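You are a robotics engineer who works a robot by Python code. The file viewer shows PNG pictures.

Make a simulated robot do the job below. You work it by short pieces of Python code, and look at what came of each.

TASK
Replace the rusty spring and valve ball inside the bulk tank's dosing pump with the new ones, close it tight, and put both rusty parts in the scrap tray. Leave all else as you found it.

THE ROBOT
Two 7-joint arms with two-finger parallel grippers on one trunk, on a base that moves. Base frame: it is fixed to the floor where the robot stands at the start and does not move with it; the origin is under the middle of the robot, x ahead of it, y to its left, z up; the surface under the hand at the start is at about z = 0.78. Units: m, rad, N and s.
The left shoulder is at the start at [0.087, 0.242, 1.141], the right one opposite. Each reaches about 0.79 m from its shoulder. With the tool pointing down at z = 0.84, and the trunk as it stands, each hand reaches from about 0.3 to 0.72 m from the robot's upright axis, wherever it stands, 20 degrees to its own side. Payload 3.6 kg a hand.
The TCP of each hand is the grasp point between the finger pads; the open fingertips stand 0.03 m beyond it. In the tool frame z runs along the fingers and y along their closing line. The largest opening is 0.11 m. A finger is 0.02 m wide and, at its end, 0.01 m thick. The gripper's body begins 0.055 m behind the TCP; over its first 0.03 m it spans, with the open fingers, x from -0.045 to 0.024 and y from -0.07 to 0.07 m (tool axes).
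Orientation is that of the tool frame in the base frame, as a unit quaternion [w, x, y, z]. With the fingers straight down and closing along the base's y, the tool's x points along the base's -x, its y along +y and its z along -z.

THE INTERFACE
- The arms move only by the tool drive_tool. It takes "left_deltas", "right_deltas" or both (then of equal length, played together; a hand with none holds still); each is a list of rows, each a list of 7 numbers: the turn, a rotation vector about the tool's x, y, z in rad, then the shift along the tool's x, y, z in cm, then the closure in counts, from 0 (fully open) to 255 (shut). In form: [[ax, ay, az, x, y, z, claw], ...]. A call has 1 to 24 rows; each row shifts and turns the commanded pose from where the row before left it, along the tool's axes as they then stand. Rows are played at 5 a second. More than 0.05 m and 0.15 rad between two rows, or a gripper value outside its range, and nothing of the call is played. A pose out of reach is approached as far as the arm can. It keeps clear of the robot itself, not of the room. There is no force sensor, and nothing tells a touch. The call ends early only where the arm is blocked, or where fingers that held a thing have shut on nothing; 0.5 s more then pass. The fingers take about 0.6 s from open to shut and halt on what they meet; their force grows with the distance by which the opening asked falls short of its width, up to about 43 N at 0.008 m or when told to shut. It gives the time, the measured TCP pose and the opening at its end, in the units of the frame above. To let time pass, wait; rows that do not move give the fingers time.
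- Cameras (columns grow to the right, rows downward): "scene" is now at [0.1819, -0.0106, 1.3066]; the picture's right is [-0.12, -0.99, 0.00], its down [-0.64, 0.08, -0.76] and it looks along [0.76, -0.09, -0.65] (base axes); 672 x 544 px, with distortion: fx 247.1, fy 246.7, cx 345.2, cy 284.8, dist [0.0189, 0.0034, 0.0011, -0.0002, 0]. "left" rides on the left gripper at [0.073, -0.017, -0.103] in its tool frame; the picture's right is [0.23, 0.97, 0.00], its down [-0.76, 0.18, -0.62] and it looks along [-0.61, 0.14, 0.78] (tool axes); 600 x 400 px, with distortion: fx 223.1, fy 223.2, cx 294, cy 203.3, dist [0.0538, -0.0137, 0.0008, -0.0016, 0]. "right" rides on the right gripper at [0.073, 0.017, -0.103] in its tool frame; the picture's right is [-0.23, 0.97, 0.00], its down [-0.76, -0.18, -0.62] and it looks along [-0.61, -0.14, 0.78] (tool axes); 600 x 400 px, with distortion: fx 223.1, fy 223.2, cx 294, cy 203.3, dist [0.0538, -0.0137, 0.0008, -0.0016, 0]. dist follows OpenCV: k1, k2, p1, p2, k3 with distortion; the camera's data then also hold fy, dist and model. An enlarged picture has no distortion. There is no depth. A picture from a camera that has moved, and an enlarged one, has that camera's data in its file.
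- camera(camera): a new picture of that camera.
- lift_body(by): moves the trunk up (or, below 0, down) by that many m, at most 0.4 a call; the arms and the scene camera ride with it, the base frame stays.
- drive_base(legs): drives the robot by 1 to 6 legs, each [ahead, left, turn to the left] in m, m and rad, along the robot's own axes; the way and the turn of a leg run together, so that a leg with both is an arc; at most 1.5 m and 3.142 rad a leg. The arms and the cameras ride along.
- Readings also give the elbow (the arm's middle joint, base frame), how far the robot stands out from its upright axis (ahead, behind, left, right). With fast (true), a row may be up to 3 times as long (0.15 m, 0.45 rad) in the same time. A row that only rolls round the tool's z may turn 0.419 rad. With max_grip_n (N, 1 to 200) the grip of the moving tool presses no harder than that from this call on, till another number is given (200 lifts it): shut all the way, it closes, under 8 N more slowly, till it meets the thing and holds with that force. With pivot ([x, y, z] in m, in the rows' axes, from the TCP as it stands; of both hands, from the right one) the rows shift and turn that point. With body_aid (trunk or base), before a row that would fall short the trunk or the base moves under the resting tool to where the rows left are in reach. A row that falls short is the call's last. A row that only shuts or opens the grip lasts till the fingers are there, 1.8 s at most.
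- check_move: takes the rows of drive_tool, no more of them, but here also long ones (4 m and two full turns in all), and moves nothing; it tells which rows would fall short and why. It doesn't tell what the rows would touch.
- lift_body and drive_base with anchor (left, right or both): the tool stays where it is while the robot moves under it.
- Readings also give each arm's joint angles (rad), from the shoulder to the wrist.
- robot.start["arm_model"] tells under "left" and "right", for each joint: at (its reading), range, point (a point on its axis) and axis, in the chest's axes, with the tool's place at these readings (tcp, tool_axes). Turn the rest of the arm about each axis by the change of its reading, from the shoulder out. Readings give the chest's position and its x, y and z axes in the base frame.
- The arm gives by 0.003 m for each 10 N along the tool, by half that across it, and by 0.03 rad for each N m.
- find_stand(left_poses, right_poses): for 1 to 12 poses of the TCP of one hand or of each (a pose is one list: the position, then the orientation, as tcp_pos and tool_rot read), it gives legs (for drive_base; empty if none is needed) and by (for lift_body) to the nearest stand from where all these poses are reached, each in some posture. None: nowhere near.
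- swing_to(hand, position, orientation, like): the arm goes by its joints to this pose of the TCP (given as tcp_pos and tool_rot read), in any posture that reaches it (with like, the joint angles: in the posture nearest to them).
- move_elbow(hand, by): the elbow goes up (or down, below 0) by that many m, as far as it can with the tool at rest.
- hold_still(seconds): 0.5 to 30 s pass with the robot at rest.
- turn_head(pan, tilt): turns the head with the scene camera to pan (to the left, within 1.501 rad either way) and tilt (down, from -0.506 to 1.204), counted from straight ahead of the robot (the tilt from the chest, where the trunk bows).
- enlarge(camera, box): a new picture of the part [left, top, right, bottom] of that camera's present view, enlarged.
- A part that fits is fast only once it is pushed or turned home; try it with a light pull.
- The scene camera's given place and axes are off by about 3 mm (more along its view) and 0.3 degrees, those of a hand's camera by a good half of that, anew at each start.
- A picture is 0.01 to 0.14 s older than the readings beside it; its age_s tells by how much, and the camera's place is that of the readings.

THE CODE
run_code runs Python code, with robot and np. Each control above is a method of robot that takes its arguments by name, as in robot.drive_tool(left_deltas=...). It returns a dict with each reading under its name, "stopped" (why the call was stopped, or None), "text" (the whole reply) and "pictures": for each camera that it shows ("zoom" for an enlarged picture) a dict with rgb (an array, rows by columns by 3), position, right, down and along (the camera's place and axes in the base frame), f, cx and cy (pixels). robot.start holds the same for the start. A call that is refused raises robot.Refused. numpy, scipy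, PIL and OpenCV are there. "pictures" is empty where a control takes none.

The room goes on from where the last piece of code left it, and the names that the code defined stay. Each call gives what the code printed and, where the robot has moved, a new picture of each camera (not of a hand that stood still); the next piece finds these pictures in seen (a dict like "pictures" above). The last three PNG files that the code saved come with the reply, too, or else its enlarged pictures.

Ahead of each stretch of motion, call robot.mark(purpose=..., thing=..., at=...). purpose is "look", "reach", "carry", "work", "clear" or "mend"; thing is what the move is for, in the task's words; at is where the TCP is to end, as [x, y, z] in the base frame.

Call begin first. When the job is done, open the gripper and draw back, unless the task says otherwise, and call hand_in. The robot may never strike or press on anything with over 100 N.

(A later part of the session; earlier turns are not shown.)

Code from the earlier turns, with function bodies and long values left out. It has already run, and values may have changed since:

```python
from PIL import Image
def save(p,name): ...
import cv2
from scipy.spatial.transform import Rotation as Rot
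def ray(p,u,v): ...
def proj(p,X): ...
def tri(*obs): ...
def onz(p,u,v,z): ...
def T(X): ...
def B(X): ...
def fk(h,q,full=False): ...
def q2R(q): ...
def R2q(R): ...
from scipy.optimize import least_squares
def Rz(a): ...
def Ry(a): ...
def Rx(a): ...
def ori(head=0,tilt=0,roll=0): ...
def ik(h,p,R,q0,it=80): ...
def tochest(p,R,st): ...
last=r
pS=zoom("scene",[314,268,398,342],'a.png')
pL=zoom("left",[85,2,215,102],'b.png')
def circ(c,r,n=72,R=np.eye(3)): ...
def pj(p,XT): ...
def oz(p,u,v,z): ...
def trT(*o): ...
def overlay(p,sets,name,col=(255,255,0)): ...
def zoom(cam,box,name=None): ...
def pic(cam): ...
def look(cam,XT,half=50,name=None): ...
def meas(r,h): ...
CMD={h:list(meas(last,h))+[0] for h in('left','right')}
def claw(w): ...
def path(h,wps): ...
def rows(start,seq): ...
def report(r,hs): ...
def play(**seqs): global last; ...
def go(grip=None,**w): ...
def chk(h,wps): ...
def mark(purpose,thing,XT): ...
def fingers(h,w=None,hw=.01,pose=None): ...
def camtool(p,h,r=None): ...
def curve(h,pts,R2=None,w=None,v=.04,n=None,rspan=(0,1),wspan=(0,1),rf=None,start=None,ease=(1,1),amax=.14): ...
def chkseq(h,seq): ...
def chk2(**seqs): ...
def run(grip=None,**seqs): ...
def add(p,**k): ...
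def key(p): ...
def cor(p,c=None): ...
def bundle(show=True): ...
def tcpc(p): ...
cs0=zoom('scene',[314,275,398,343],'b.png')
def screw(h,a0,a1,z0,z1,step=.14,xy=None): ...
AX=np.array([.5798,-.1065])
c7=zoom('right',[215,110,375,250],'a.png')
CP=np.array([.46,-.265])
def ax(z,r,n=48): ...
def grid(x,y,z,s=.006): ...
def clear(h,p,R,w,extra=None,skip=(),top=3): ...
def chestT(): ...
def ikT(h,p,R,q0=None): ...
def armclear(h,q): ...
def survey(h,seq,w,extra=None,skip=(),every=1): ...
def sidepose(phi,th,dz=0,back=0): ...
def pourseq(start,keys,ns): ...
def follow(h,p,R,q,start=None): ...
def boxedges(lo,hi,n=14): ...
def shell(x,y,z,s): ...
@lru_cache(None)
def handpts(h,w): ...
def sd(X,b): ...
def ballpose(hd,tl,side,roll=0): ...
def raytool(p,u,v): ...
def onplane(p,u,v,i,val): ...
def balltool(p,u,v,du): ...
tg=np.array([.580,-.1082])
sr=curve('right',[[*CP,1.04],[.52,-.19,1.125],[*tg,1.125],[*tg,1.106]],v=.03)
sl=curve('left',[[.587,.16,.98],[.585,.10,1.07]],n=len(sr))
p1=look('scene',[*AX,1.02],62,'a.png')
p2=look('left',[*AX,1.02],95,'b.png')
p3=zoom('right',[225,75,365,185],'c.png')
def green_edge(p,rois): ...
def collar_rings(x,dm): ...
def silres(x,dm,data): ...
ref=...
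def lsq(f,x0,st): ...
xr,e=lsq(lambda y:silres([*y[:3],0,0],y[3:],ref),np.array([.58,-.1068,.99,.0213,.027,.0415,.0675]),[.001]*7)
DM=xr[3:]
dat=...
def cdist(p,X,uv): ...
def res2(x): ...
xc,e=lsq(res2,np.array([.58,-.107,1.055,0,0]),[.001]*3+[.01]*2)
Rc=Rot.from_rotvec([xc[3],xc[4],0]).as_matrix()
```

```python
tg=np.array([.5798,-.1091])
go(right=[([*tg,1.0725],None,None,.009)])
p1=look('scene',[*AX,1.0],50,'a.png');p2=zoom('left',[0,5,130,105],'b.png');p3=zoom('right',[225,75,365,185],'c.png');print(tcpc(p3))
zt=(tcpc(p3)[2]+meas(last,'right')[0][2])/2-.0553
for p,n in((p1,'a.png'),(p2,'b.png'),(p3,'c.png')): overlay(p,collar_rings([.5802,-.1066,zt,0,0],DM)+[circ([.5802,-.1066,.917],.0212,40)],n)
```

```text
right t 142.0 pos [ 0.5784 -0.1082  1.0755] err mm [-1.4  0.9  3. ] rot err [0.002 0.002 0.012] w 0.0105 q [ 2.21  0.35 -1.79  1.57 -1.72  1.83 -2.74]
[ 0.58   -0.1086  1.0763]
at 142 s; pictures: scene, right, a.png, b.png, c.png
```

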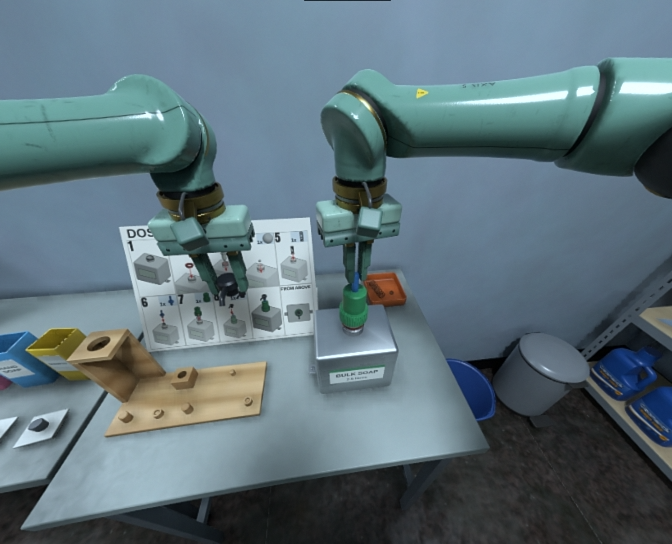

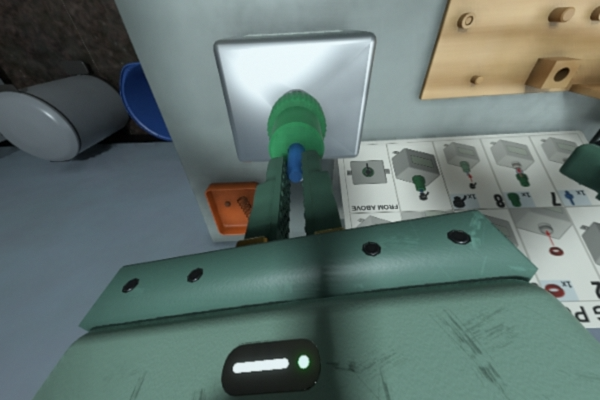

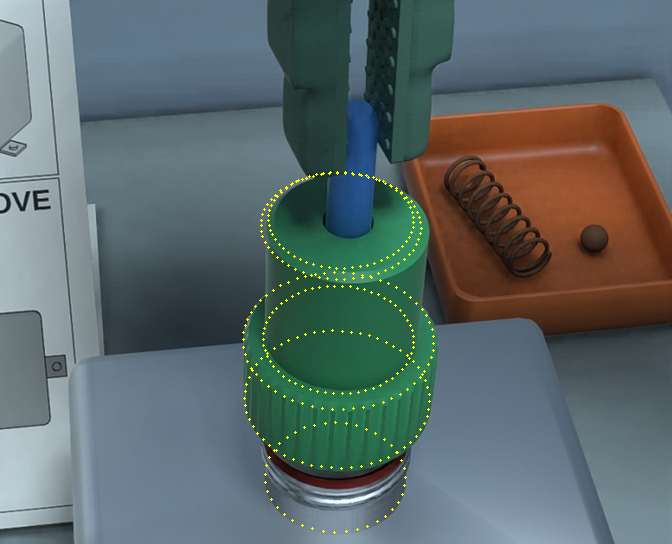

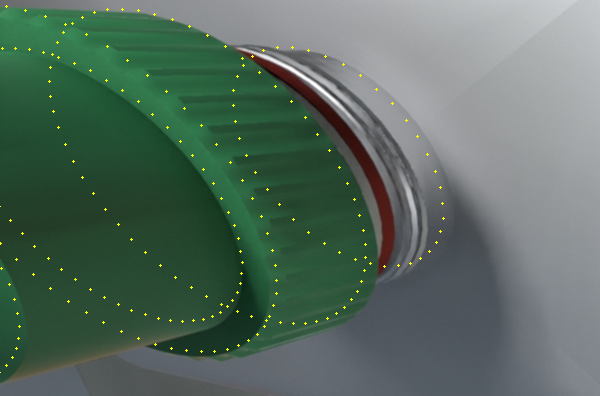

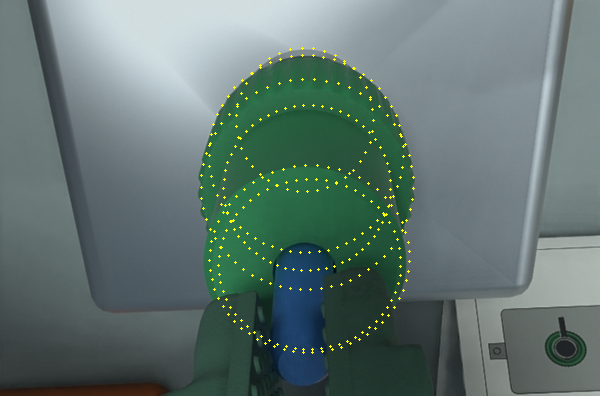

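```python
tg=np.array([.5801,-.1084])
go(right=[([*tg,1.049],None,None,.005)])
p1=zoom('scene',[314,275,398,343],'a.png');p2=zoom('left',[0,5,130,105],'b.png');p3=zoom('right',[225,75,365,185],'c.png');print(tcpc(p3))
```

```text
right t 143.4 pos [ 0.5791 -0.1078  1.0513] err mm [-1.   0.6  2.3] rot err [0.004 0.003 0.012] w 0.0105 q [ 2.17  0.35 -1.8   1.6  -1.74  1.78 -2.7 ]
[ 0.5793 -0.1076  1.0521]
at 143 s; pictures: scene, right, a.png, b.png, c.png
```

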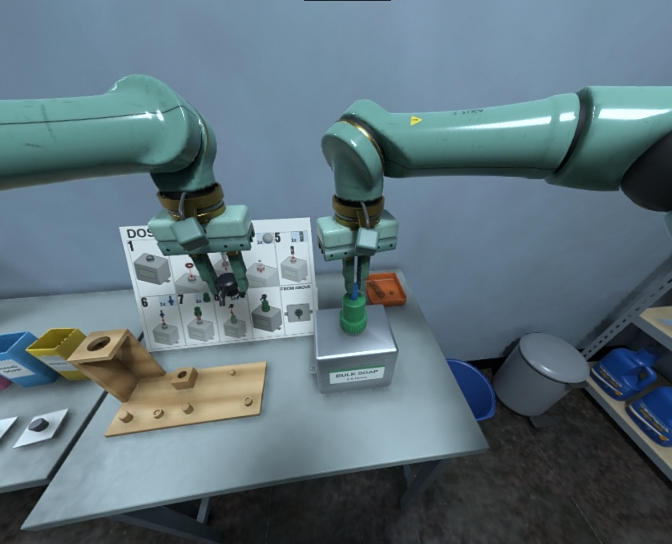

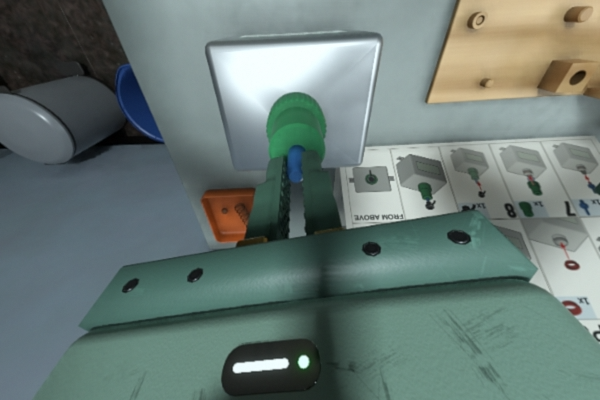

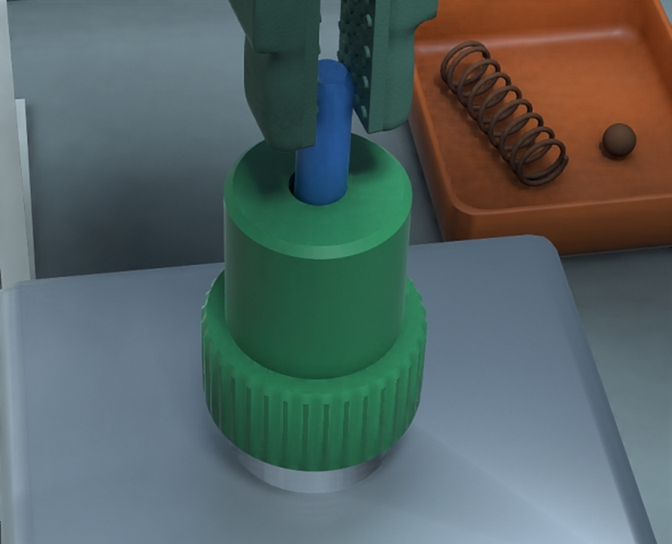

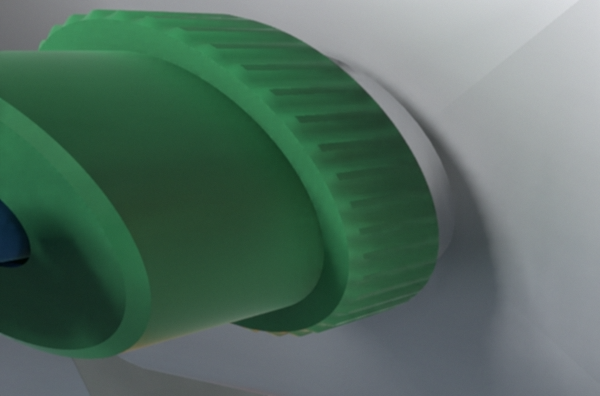

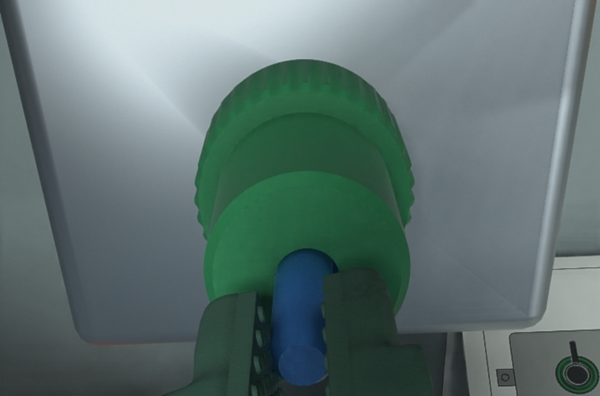

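```python
AX=np.array([.5798,-.1068])
mark("reach","pump collar",[*AX,.994])
go(right=[(None,None,.06)])
go(right=[([*AX,.9935],ori(0,0,-15),None,.02)])
p1=zoom('scene',[314,275,398,343],'a.png');p3=zoom('right',[215,110,375,250],'b.png');print(tcpc(p3));save(c7,'c.png')
```

```text
right t 144.1 pos [ 0.5791 -0.1074  1.0515] err mm [-1.   1.   2.5] rot err [0.004 0.003 0.012] w 0.0602 q [ 2.17  0.35 -1.8   1.6  -1.74  1.78 -2.7 ]
right t 145.1 pos [ 0.5768 -0.1062  0.9942] err mm [-3.   0.6  0.7] rot err [-0.     0.     0.011] w 0.0602 q [ 2.06  0.35 -1.84  1.65 -1.8   1.67 -2.69]
[ 0.5786 -0.107   0.9939]
at 145 s; pictures: scene, right, a.png, b.png, c.png
```

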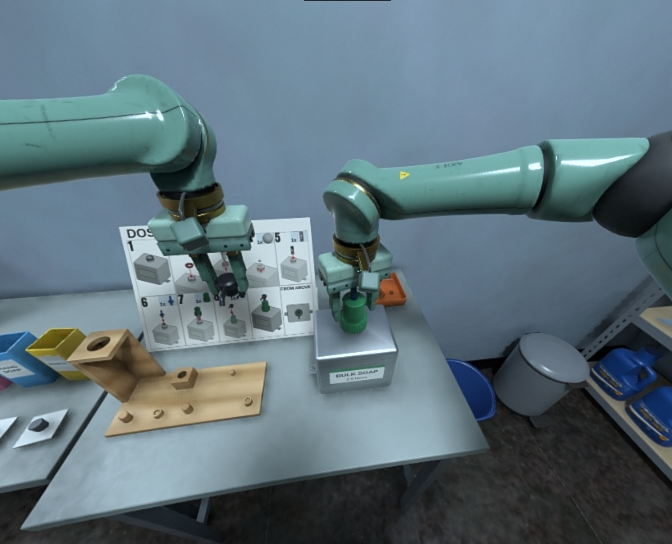

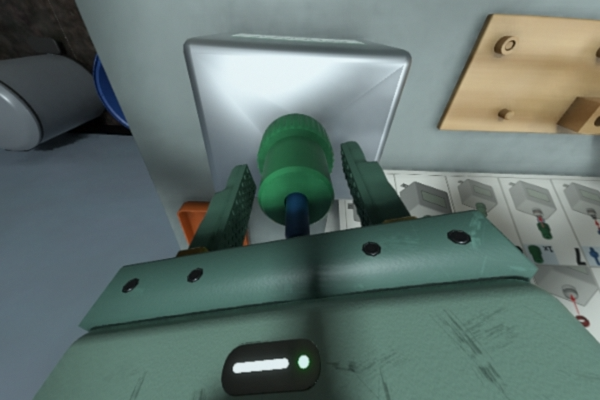

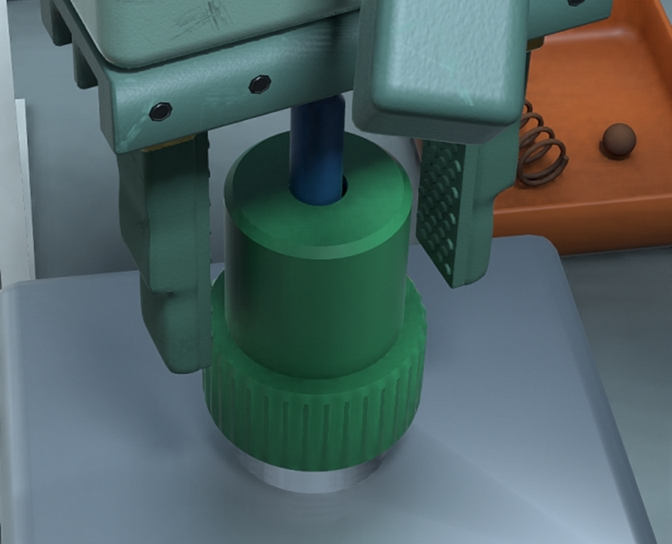

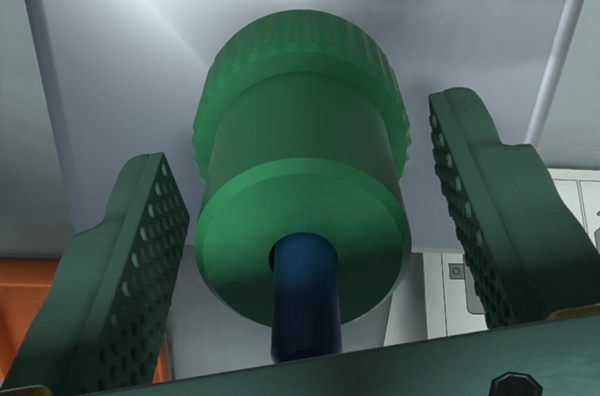

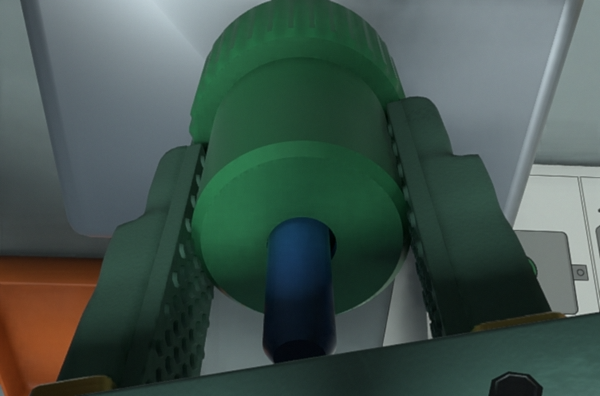

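```python
mark("work","pump collar",[*AX,.985])
go(right=[([.5812,-.1066,.9938],None,.05),(None,None,0)])
p3=zoom('right',[215,110,375,250],'c.png');print(tcpc(p3))
AX=np.array([.580,-.1066])
run(right=screw('right',-15,-7,.9938,.9925,step=.145,xy=[.5806,-.1066])+screw('right',-7,1,.9925,.992,step=.145)+screw('right',1,270,.992,.9895,step=.25))
p1=zoom('scene',[314,275,398,343],'a.png');p3=zoom('right',[215,110,375,250],'b.png');print(tcpc(p3))
```

```text
right t 146.1 pos [ 0.5795 -0.1063  0.9949] err mm [-1.7  0.3  1.1] rot err [0.002 0.    0.009] w 0.0416 q [ 2.06  0.35 -1.84  1.64 -1.8   1.67 -2.7 ]
[ 0.5807 -0.1065  0.9954]
21 every row is in reach
right t 150.7 pos [ 0.5789 -0.1081  0.9929] err mm [-1.1 -1.5  3.4] rot err [0.003 0.    0.002] w 0.0416 q [ 1.75  0.37 -1.43  1.64 -2.3   2.12  2.11]
[ 0.58   -0.1067  0.9935]
at 151 s; pictures: scene, right, c.png, a.png, b.png
```

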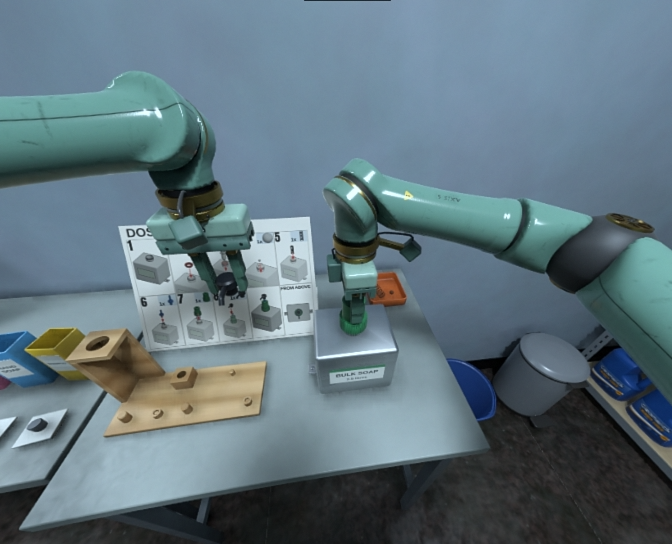

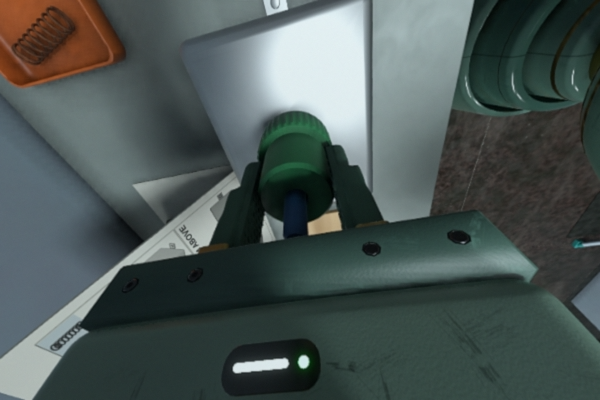

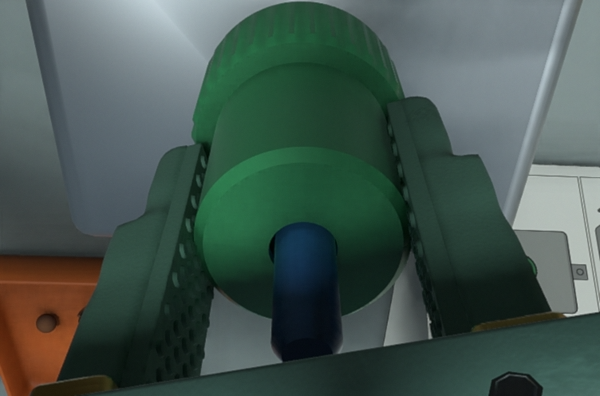

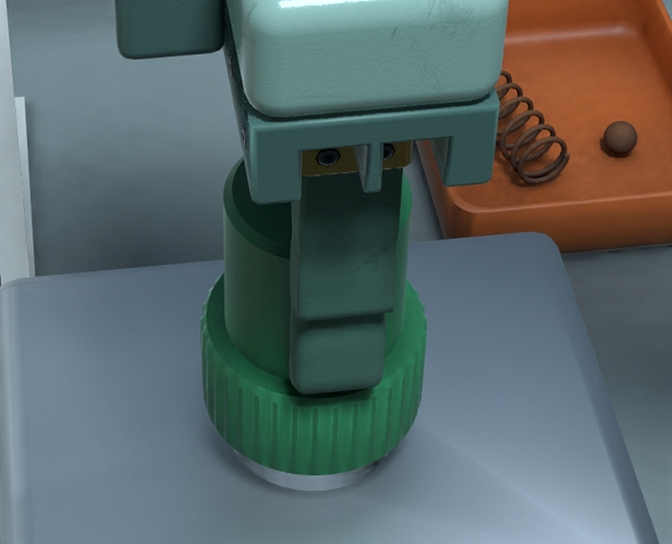

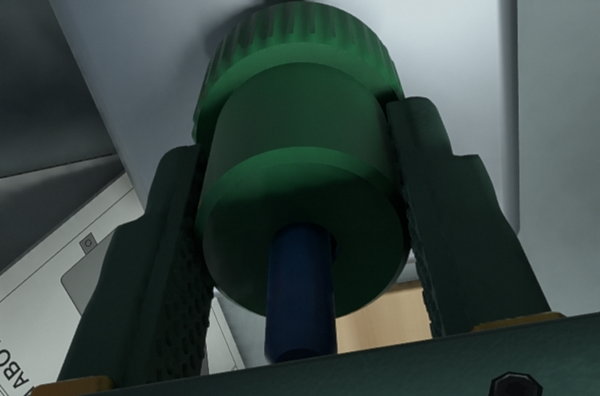

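```python
for k,z in enumerate((.9913,.9888)):
    go(right=[([*AX,z],None,.06)])
    run(right=screw('right',270,-15,z,z,step=.40))
    go(right=[(None,None,0)])
    run(right=screw('right',-15,270,z,z-.003,step=.28))
    p1=zoom('scene',[314,275,398,343],'ab'[k]+'.png')
p3=zoom('right',[215,110,375,250],'c.png');print(tcpc(p3))
```

```text
right t 151.4 pos [ 0.5795 -0.106   0.9938] err mm [-0.5  0.6  2.5] rot err [0.    0.    0.011] w 0.0593 q [ 1.75  0.37 -1.43  1.64 -2.3   2.12  2.1 ]
13 every row is in reach
right t 154.4 pos [ 0.5803 -0.1056  0.9934] err mm [0.3 1.  2.1] rot err [0.003 0.003 0.009] w 0.0593 q [ 2.09  0.34 -1.87  1.64 -1.75  1.64 -2.7 ]
right t 155.4 pos [ 0.5802 -0.106   0.9937] err mm [0.2 0.6 2.4] rot err [ 0.001 -0.004  0.007] w 0.0418 q [ 2.1   0.34 -1.87  1.64 -1.76  1.64 -2.69]
18 every row is in reach
right t 159.4 pos [ 0.5791 -0.1068  0.9922] err mm [-0.9 -0.2  3.9] rot err [0.001 0.002 0.005] w 0.0418 q [ 1.75  0.37 -1.44  1.64 -2.29  2.11  2.11]
right t 160.0 pos [ 0.5798 -0.1055  0.9898] err mm [-0.2  1.1  1. ] rot err [0.    0.    0.002] w 0.0595 q [ 1.75  0.37 -1.44  1.64 -2.29  2.1   2.11]
13 every row is in reach
right t 163.1 pos [ 0.5785 -0.1047  0.9922] err mm [-1.5  1.9  3.4] rot err [ 0.005 -0.003  0.013] w 0.0595 q [ 2.08  0.35 -1.86  1.65 -1.78  1.64 -2.68]
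right t 164.0 pos [ 0.578  -0.1064  0.9901] err mm [-2.   0.2  1.3] rot err [ 0.003 -0.003  0.007] w 0.042 q [ 2.08  0.35 -1.86  1.65 -1.78  1.64 -2.68]
18 every row is in reach
right t 168.1 pos [ 0.5791 -0.1053  0.9884] err mm [-0.9  1.3  2.6] rot err [0.001 0.002 0.005] w 0.042 q [ 1.75  0.37 -1.44  1.64 -2.28  2.1   2.12]
[ 0.5803 -0.1067  0.989 ]
at 168 s; pictures: scene, right, a.png, b.png, c.png
```

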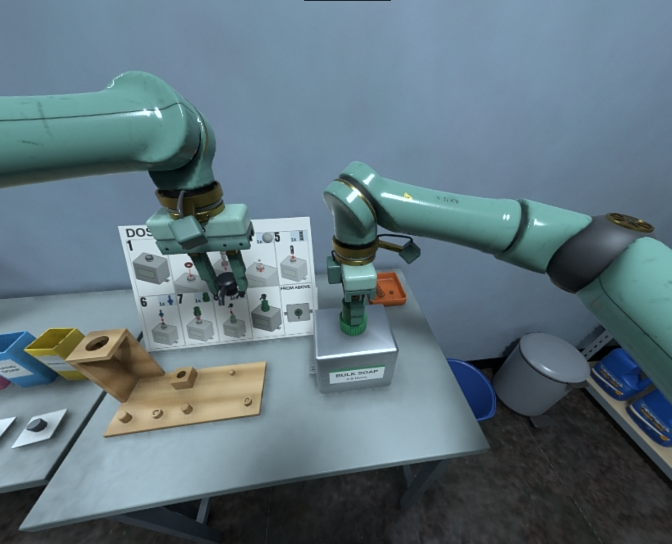

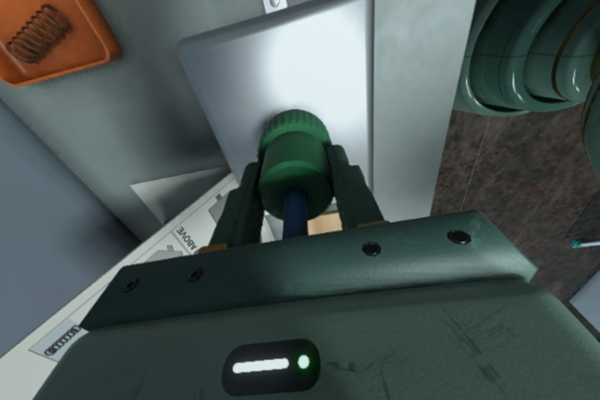

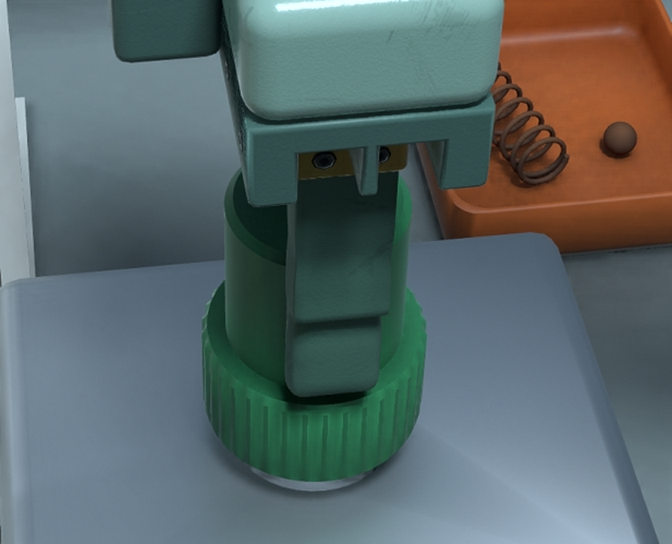

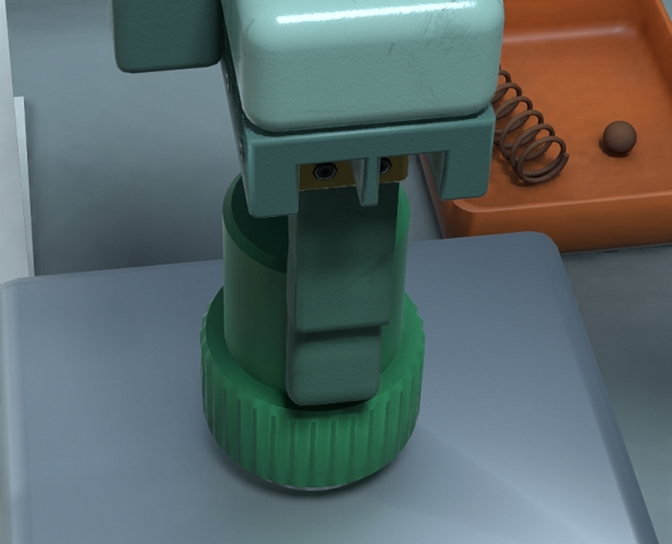

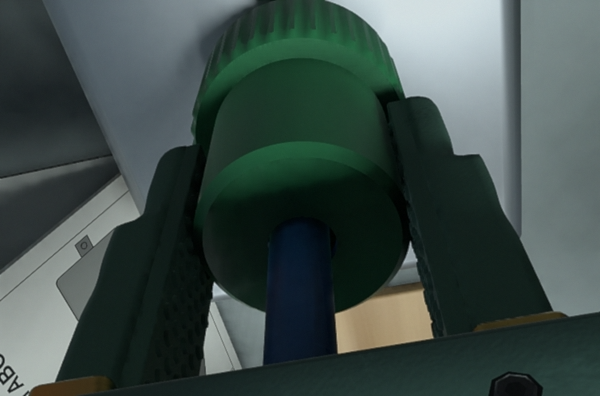

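```python
z=.9858
go(right=[([*AX,z],None,.06)])
run(right=screw('right',270,-15,z,z,step=.40))
go(right=[(None,None,0)])
run(right=screw('right',-15,165,z,z-.0012,step=.28))
ang=165;zz_=z-.0012
def lag(): return Rot.from_matrix(meas(last,'right')[1]@CMD['right'][1].T).as_rotvec()[2]
K=[zoom('scene',[314,275,398,343])]
while ang<262 and lag()<.022:
    play(right=screw('right',ang,ang+16,zz_,zz_-.00015,step=.145));ang+=16;zz_-=.00015;K.append(zoom('scene',[314,275,398,343]))
print(ang,lag());save(K[-1],'a.png');save(cs0,'b.png')
Image.fromarray(np.vstack([k['rgb'][420:500,190:440] for k in K+[cs0]])).resize((500,160*(len(K)+1))).save('c.png')
```

```text
right t 168.6 pos [ 0.5778 -0.106   0.987 ] err mm [-2.2  0.6  1.2] rot err [0.    0.    0.004] w 0.0601 q [ 1.75  0.37 -1.44  1.64 -2.28  2.09  2.12]
13 every row is in reach
right t 171.7 pos [ 0.579  -0.1052  0.9861] err mm [-1.   1.4  0.3] rot err [0.004 0.001 0.009] w 0.0601 q [ 2.09  0.34 -1.88  1.64 -1.75  1.62 -2.68]
right t 172.6 pos [ 0.5795 -0.1056  0.9865] err mm [-0.5  1.   0.7] rot err [0.004 0.001 0.009] w 0.0417 q [ 2.09  0.34 -1.88  1.64 -1.75  1.62 -2.68]
12 every row is in reach
right t 175.4 pos [ 0.579  -0.1063  0.9854] err mm [-1.   0.3  0.8] rot err [-0.005  0.003  0.011] w 0.0417 q [ 1.92  0.37 -1.67  1.64 -2.    1.84  0.4 ]
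right t 176.2 pos [ 0.579  -0.1061  0.9853] err mm [-1.   0.5  0.8] rot err [-0.002  0.002  0.004] w 0.0417 q [ 1.9   0.37 -1.65  1.64 -2.03  1.87  0.68]
right t 176.9 pos [ 0.579  -0.106   0.9852] err mm [-1.   0.6  0.9] rot err [-0.002  0.002  0.016] w 0.0417 q [ 1.86  0.37 -1.6   1.64 -2.09  1.92  0.92]
right t 177.6 pos [ 0.5791 -0.1059  0.985 ] err mm [-0.9  0.7  0.8] rot err [-0.001  0.004  0.007] w 0.0417 q [ 1.84  0.38 -1.57  1.64 -2.13  1.95  1.2 ]
right t 178.4 pos [ 0.5797 -0.1054  0.9843] err mm [-0.3  1.2  0.3] rot err [0.005 0.002 0.032] w 0.0423 q [ 1.82  0.38 -1.54  1.65 -2.16  1.98  1.44]
229 0.03242260551966117
at 178 s; pictures: scene, right, a.png, b.png, c.png
```

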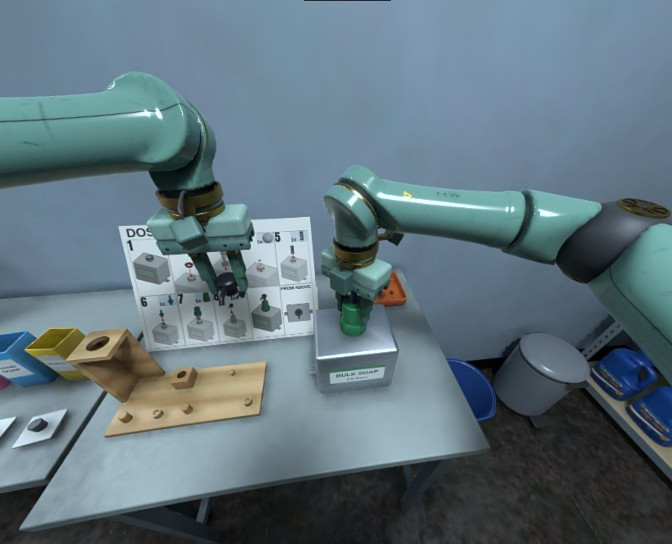

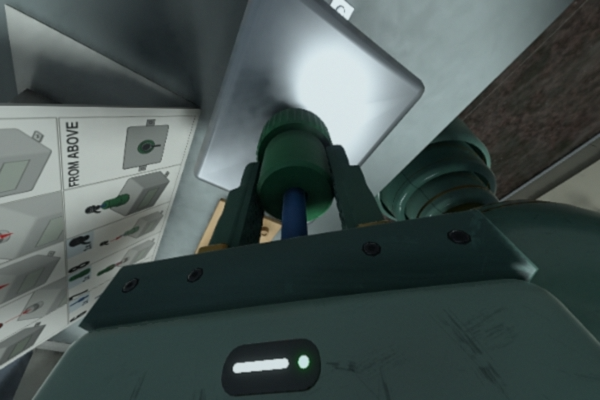

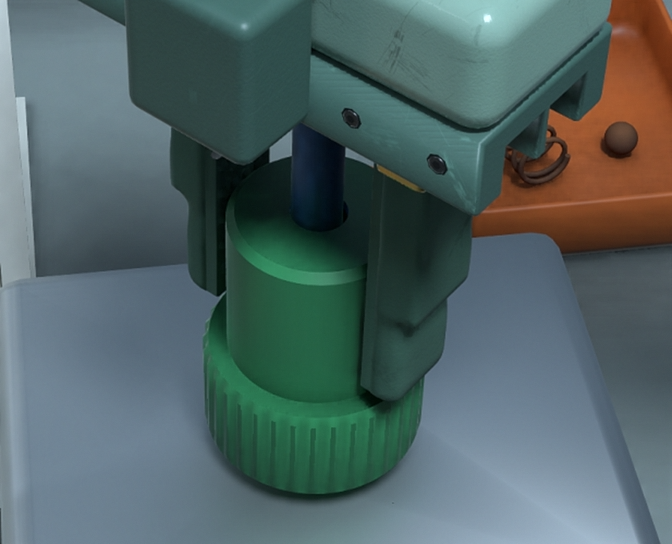

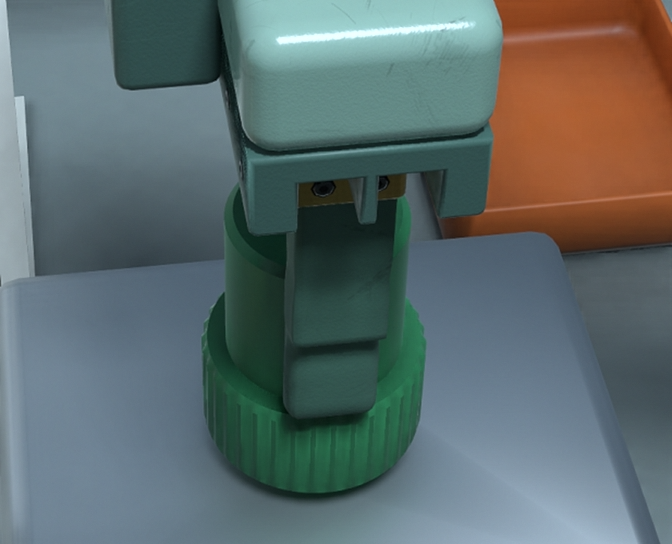

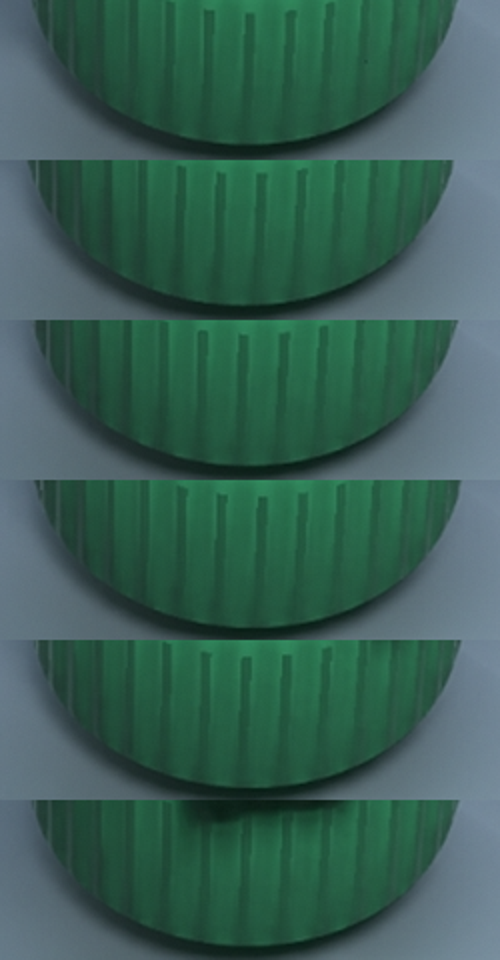

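```python
play(right=screw('right',ang,ang+6,zz_,zz_,step=.145));ang+=6;K.append(zoom('scene',[314,275,398,343]));print(lag())
Image.fromarray(np.vstack([k['rgb'][420:500,190:440] for k in K[-2:]+[cs0]])).resize((750,240*3)).save('c.png')
```

```text
right t 179.7 pos [ 0.5801 -0.1058  0.9844] err mm [0.1 0.8 0.4] rot err [ 0.001 -0.003  0.025] w 0.0422 q [ 1.81  0.38 -1.53  1.65 -2.18  2.    1.55]
0.02497557733880482
at 180 s; pictures: scene, right, c.png
```

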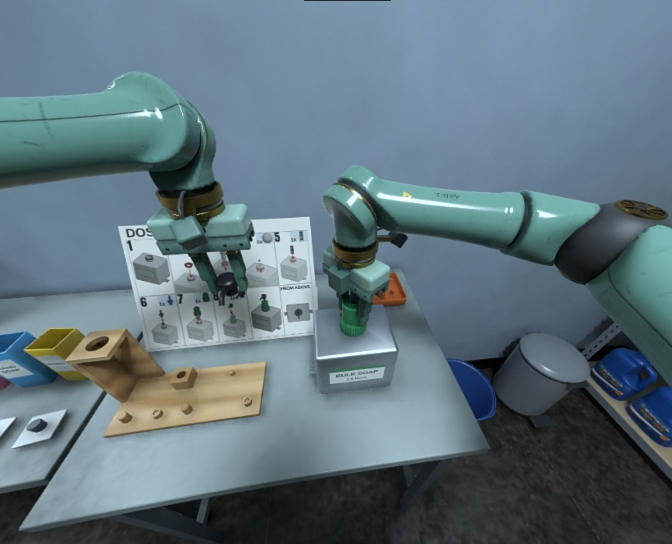

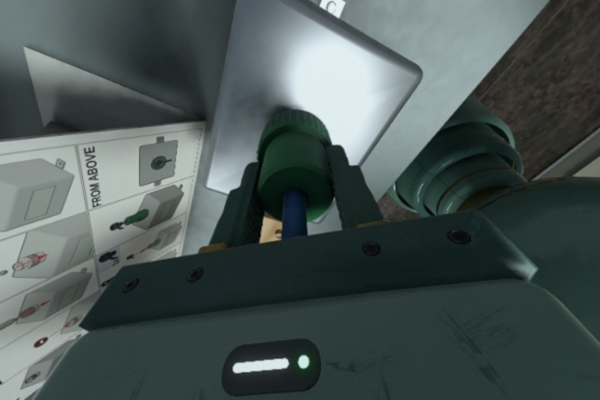

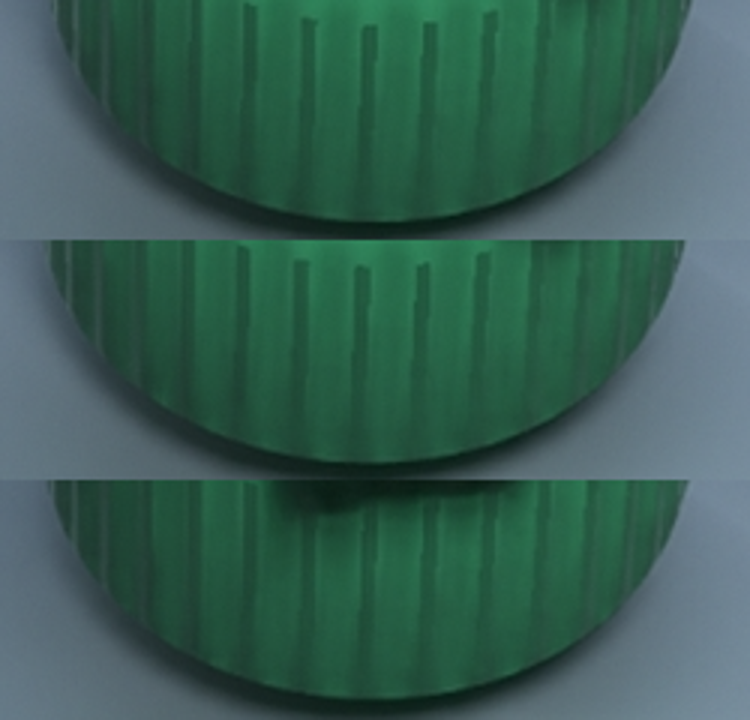

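```python
mark("clear","pump collar",[.50,-.33,1.11])
go(right=[(None,None,.066)])
run(right=curve('right',[[*AX,1.10],[.56,-.17,1.12],[.50,-.33,1.11]],w=.11,wspan=(.4,1),v=.04))
s1=look('scene',[*AX,1.01],32,'c.png')
print(oz(s1,330,200,1.027))
```

```text
right t 181.0 pos [ 0.579  -0.1068  0.9863] err mm [-1.  -0.2  2.3] rot err [0.    0.    0.006] w 0.0659 q [ 1.81  0.37 -1.52  1.64 -2.18  2.    1.56]
11 every row is in reach
right t 183.6 pos [ 0.4971 -0.3312  1.11  ] err mm [-2.9 -1.2  0. ] rot err [ 0.006 -0.     0.004] w 0.1099 q [ 2.21  1.08 -1.57  2.01 -2.05  2.31  1.08]
[ 0.5809 -0.1044  1.027 ]
at 184 s; pictures: scene, right, c.png
```

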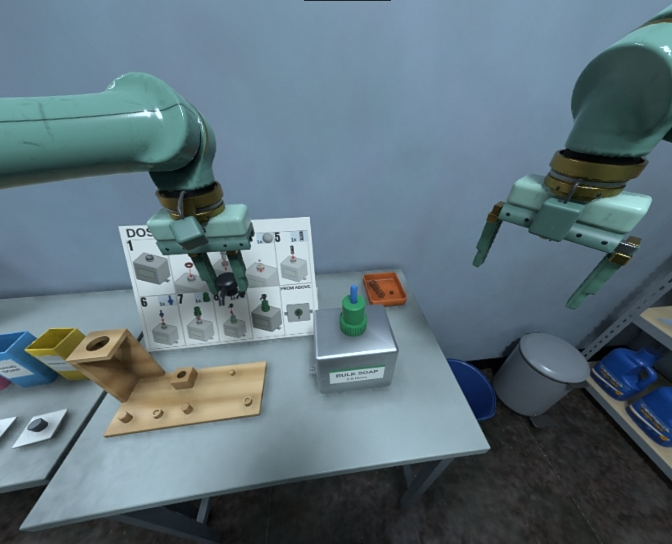

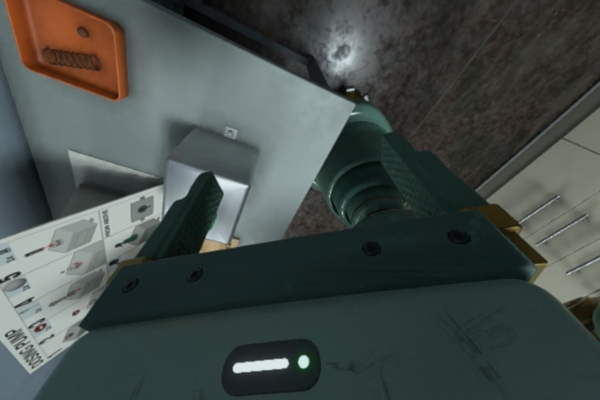

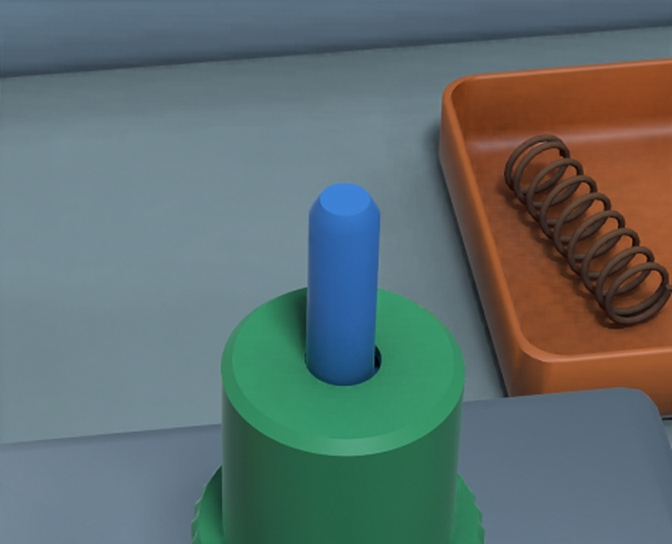

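```python
print(oz(s1,345,199,1.0272),oz(s1,343,360,.9907))
tg=np.array([.5812,-.1045])
mark("carry","pump head",[*tg,1.048])
run(left=curve('left',[[.583,-.03,1.10],[*tg,1.10],[*tg,1.069]],v=.035))
s2=look('scene',[*AX,1.035],32,'a.png');s3=zoom('left',[235,105,355,215],'b.png');print(tcpc(s3))
```

```text
[ 0.5806 -0.1068  1.0272] [ 0.5799 -0.107   0.9907]
9 every row is in reach
left t 185.8 pos [ 0.581  -0.106   1.0696] err mm [-0.2 -1.5  0.6] rot err [-0.     0.002  0.005] w 0.0324 q [ 2.14 -0.04 -1.73  1.2   2.6  -1.88  1.82]
[ 0.5816 -0.1051  1.0694]
at 186 s; pictures: scene, left, a.png, b.png
```

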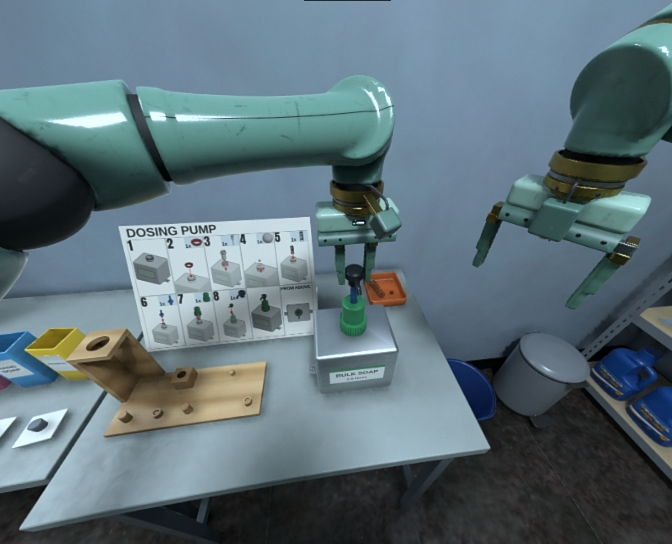

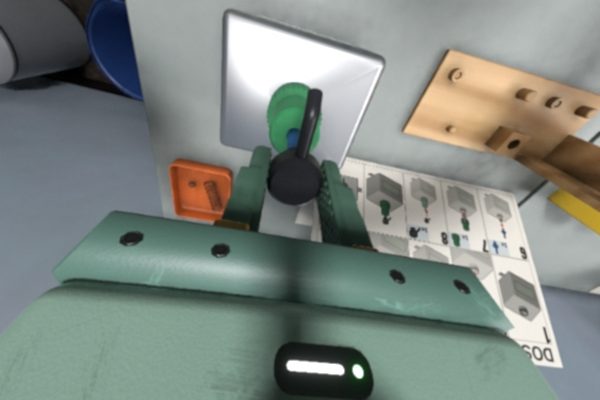

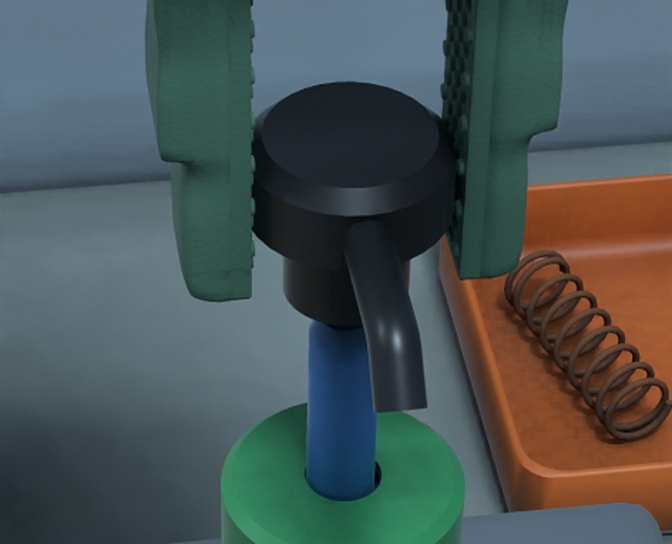

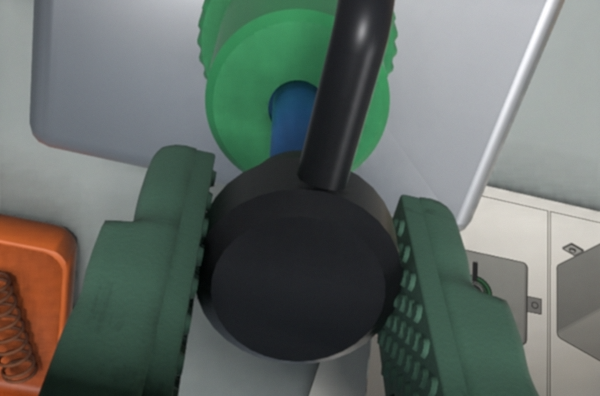

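```python
for z in(1.063,1.064,1.065,1.066):
    print(z,oz(s2,350,135,z)-oz(s2,343,475,.9907),oz(s3,298,294,z)-oz(s3,297,107,.9907))
print('stem top vs hole',oz(s1,345,199,1.0272)-oz(s1,343,360,.9907))
```

```text
1.063 [ 0.0023 -0.0002  0.0723] [0.003  0.0009 0.0723]
1.064 [ 0.001  -0.      0.0733] [0.0023 0.0008 0.0733]
1.065 [-0.0003  0.0002  0.0743] [0.0017 0.0006 0.0743]
1.066 [-0.0017  0.0004  0.0753] [0.001  0.0005 0.0753]
stem top vs hole [0.0008 0.0002 0.0365]
at 186 s; pictures: none, as the robot has not moved
```

```python
tg=np.array([.5812,-.1052])
mark("work","pump head",[*tg,1.035])
go(left=[([*tg,1.048],None,None,.0045)])
s4=look('scene',[*AX,1.02],32,'a.png');s5=zoom('left',[235,105,355,215],'b.png');print(tcpc(s5))
```

```text
left t 187.0 pos [ 0.5802 -0.1064  1.0541] err mm [-1.  -1.2  6.1] rot err [-0.004 -0.002  0.005] w 0.0324 q [ 2.11 -0.04 -1.74  1.22  2.55 -1.84  1.82]
[ 0.5822 -0.1045  1.0542]
at 187 s; pictures: scene, left, a.png, b.png
```

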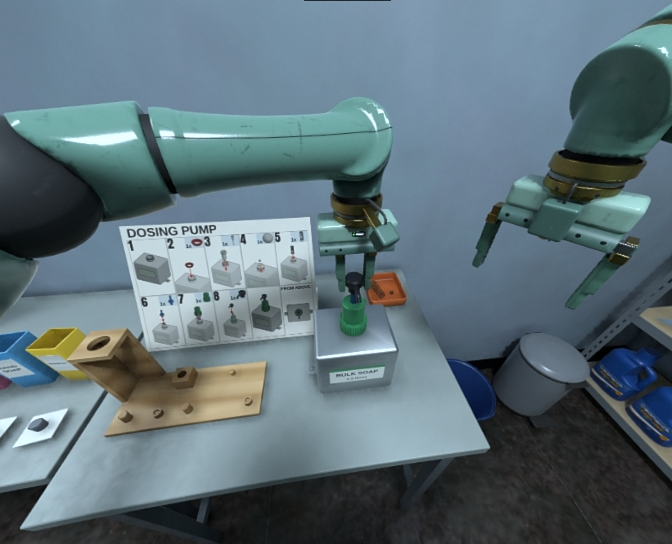

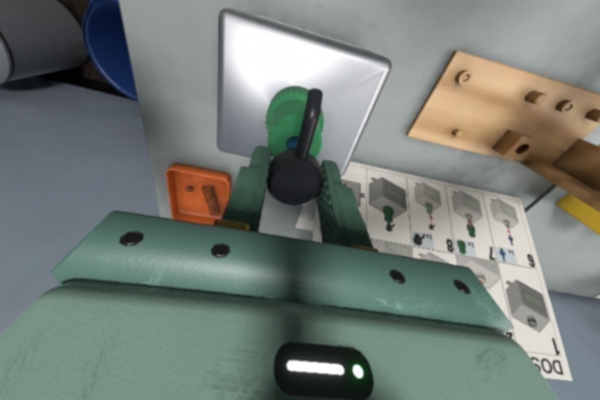

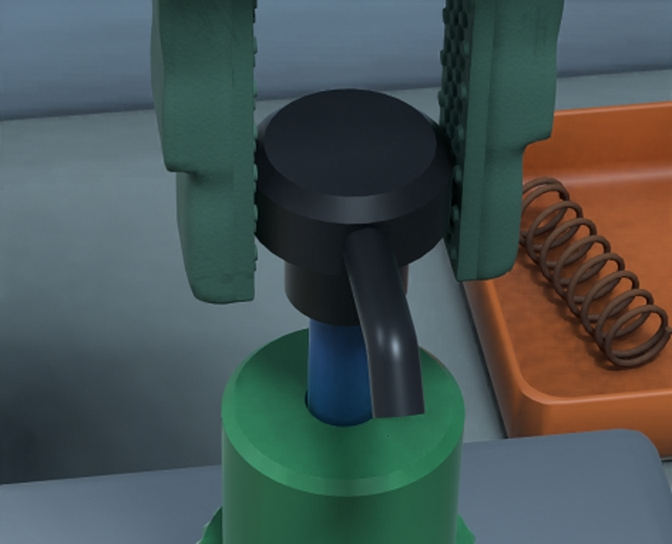

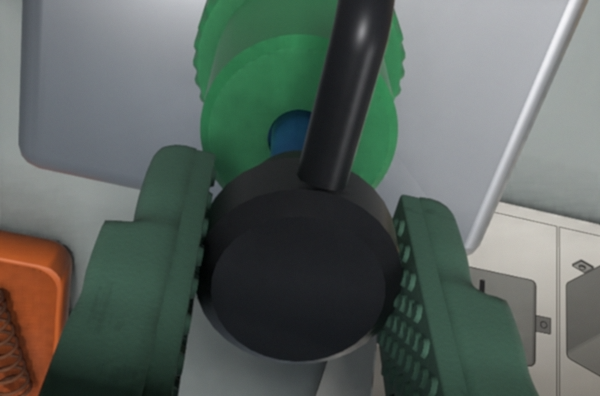

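```python
zc=1.048
for i in range(4):
    lagz=meas(last,'left')[0][2]-zc
    if lagz>.0115: break
    zc-=min(.006,.0135-lagz)
    go(left=[([*tg,zc],None,None,.003)])
s4=look('scene',[*AX,1.02],32,'a.png');s5=zoom('left',[235,105,355,215],'b.png');print(tcpc(s5))
```

```text
left t 187.9 pos [ 0.5808 -0.1058  1.049 ] err mm [-0.4 -0.6  7. ] rot err [-0.004 -0.002  0.005] w 0.0324 q [ 2.1  -0.04 -1.74  1.23  2.54 -1.83  1.82]
left t 188.5 pos [ 0.5803 -0.1059  1.0487] err mm [-0.9 -0.7 12.7] rot err [-0.008 -0.005  0.007] w 0.0324 q [ 2.1  -0.04 -1.74  1.23  2.53 -1.83  1.82]
[ 0.582  -0.1053  1.0487]
at 189 s; pictures: scene, left, a.png, b.png
```

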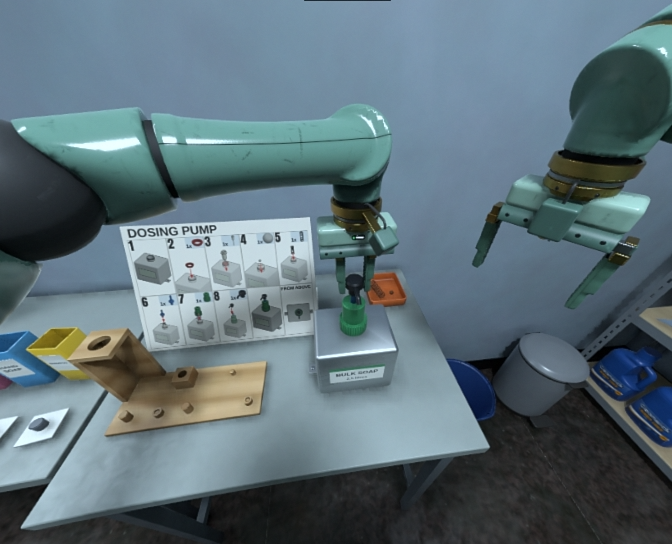

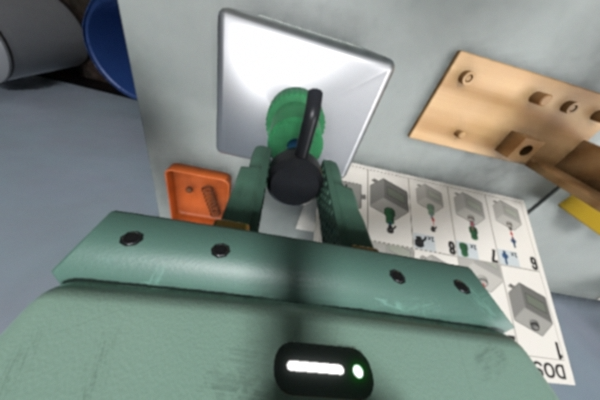

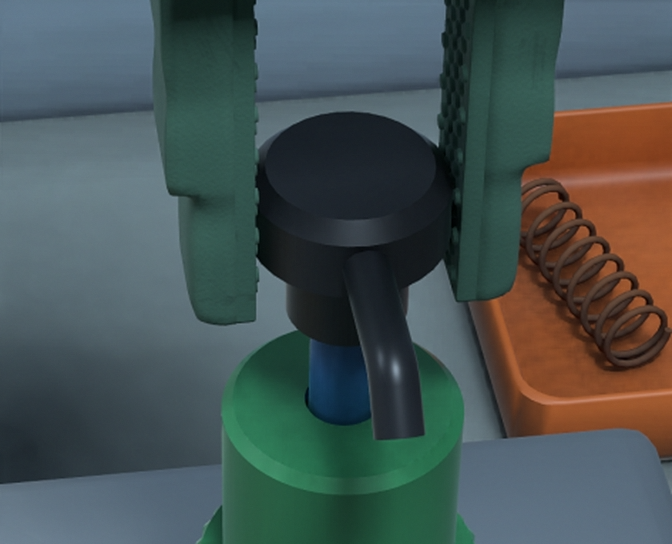

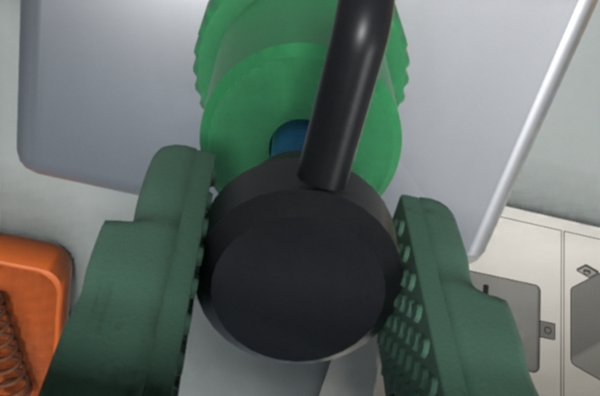

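```python
go(left=[([*tg,1.0513],None,None,.005)])
s6=look('scene',[*AX,1.02],32,'a.png');s7=zoom('left',[235,105,355,215],'b.png');print(tcpc(s7))
```

```text
left t 189.6 pos [ 0.5808 -0.1065  1.0501] err mm [-0.4 -1.3 -1.2] rot err [-0.002  0.002  0.003] w 0.0324 q [ 2.11 -0.04 -1.74  1.23  2.55 -1.84  1.82]
[ 0.583  -0.1053  1.0509]
at 190 s; pictures: scene, a.png, b.png
```

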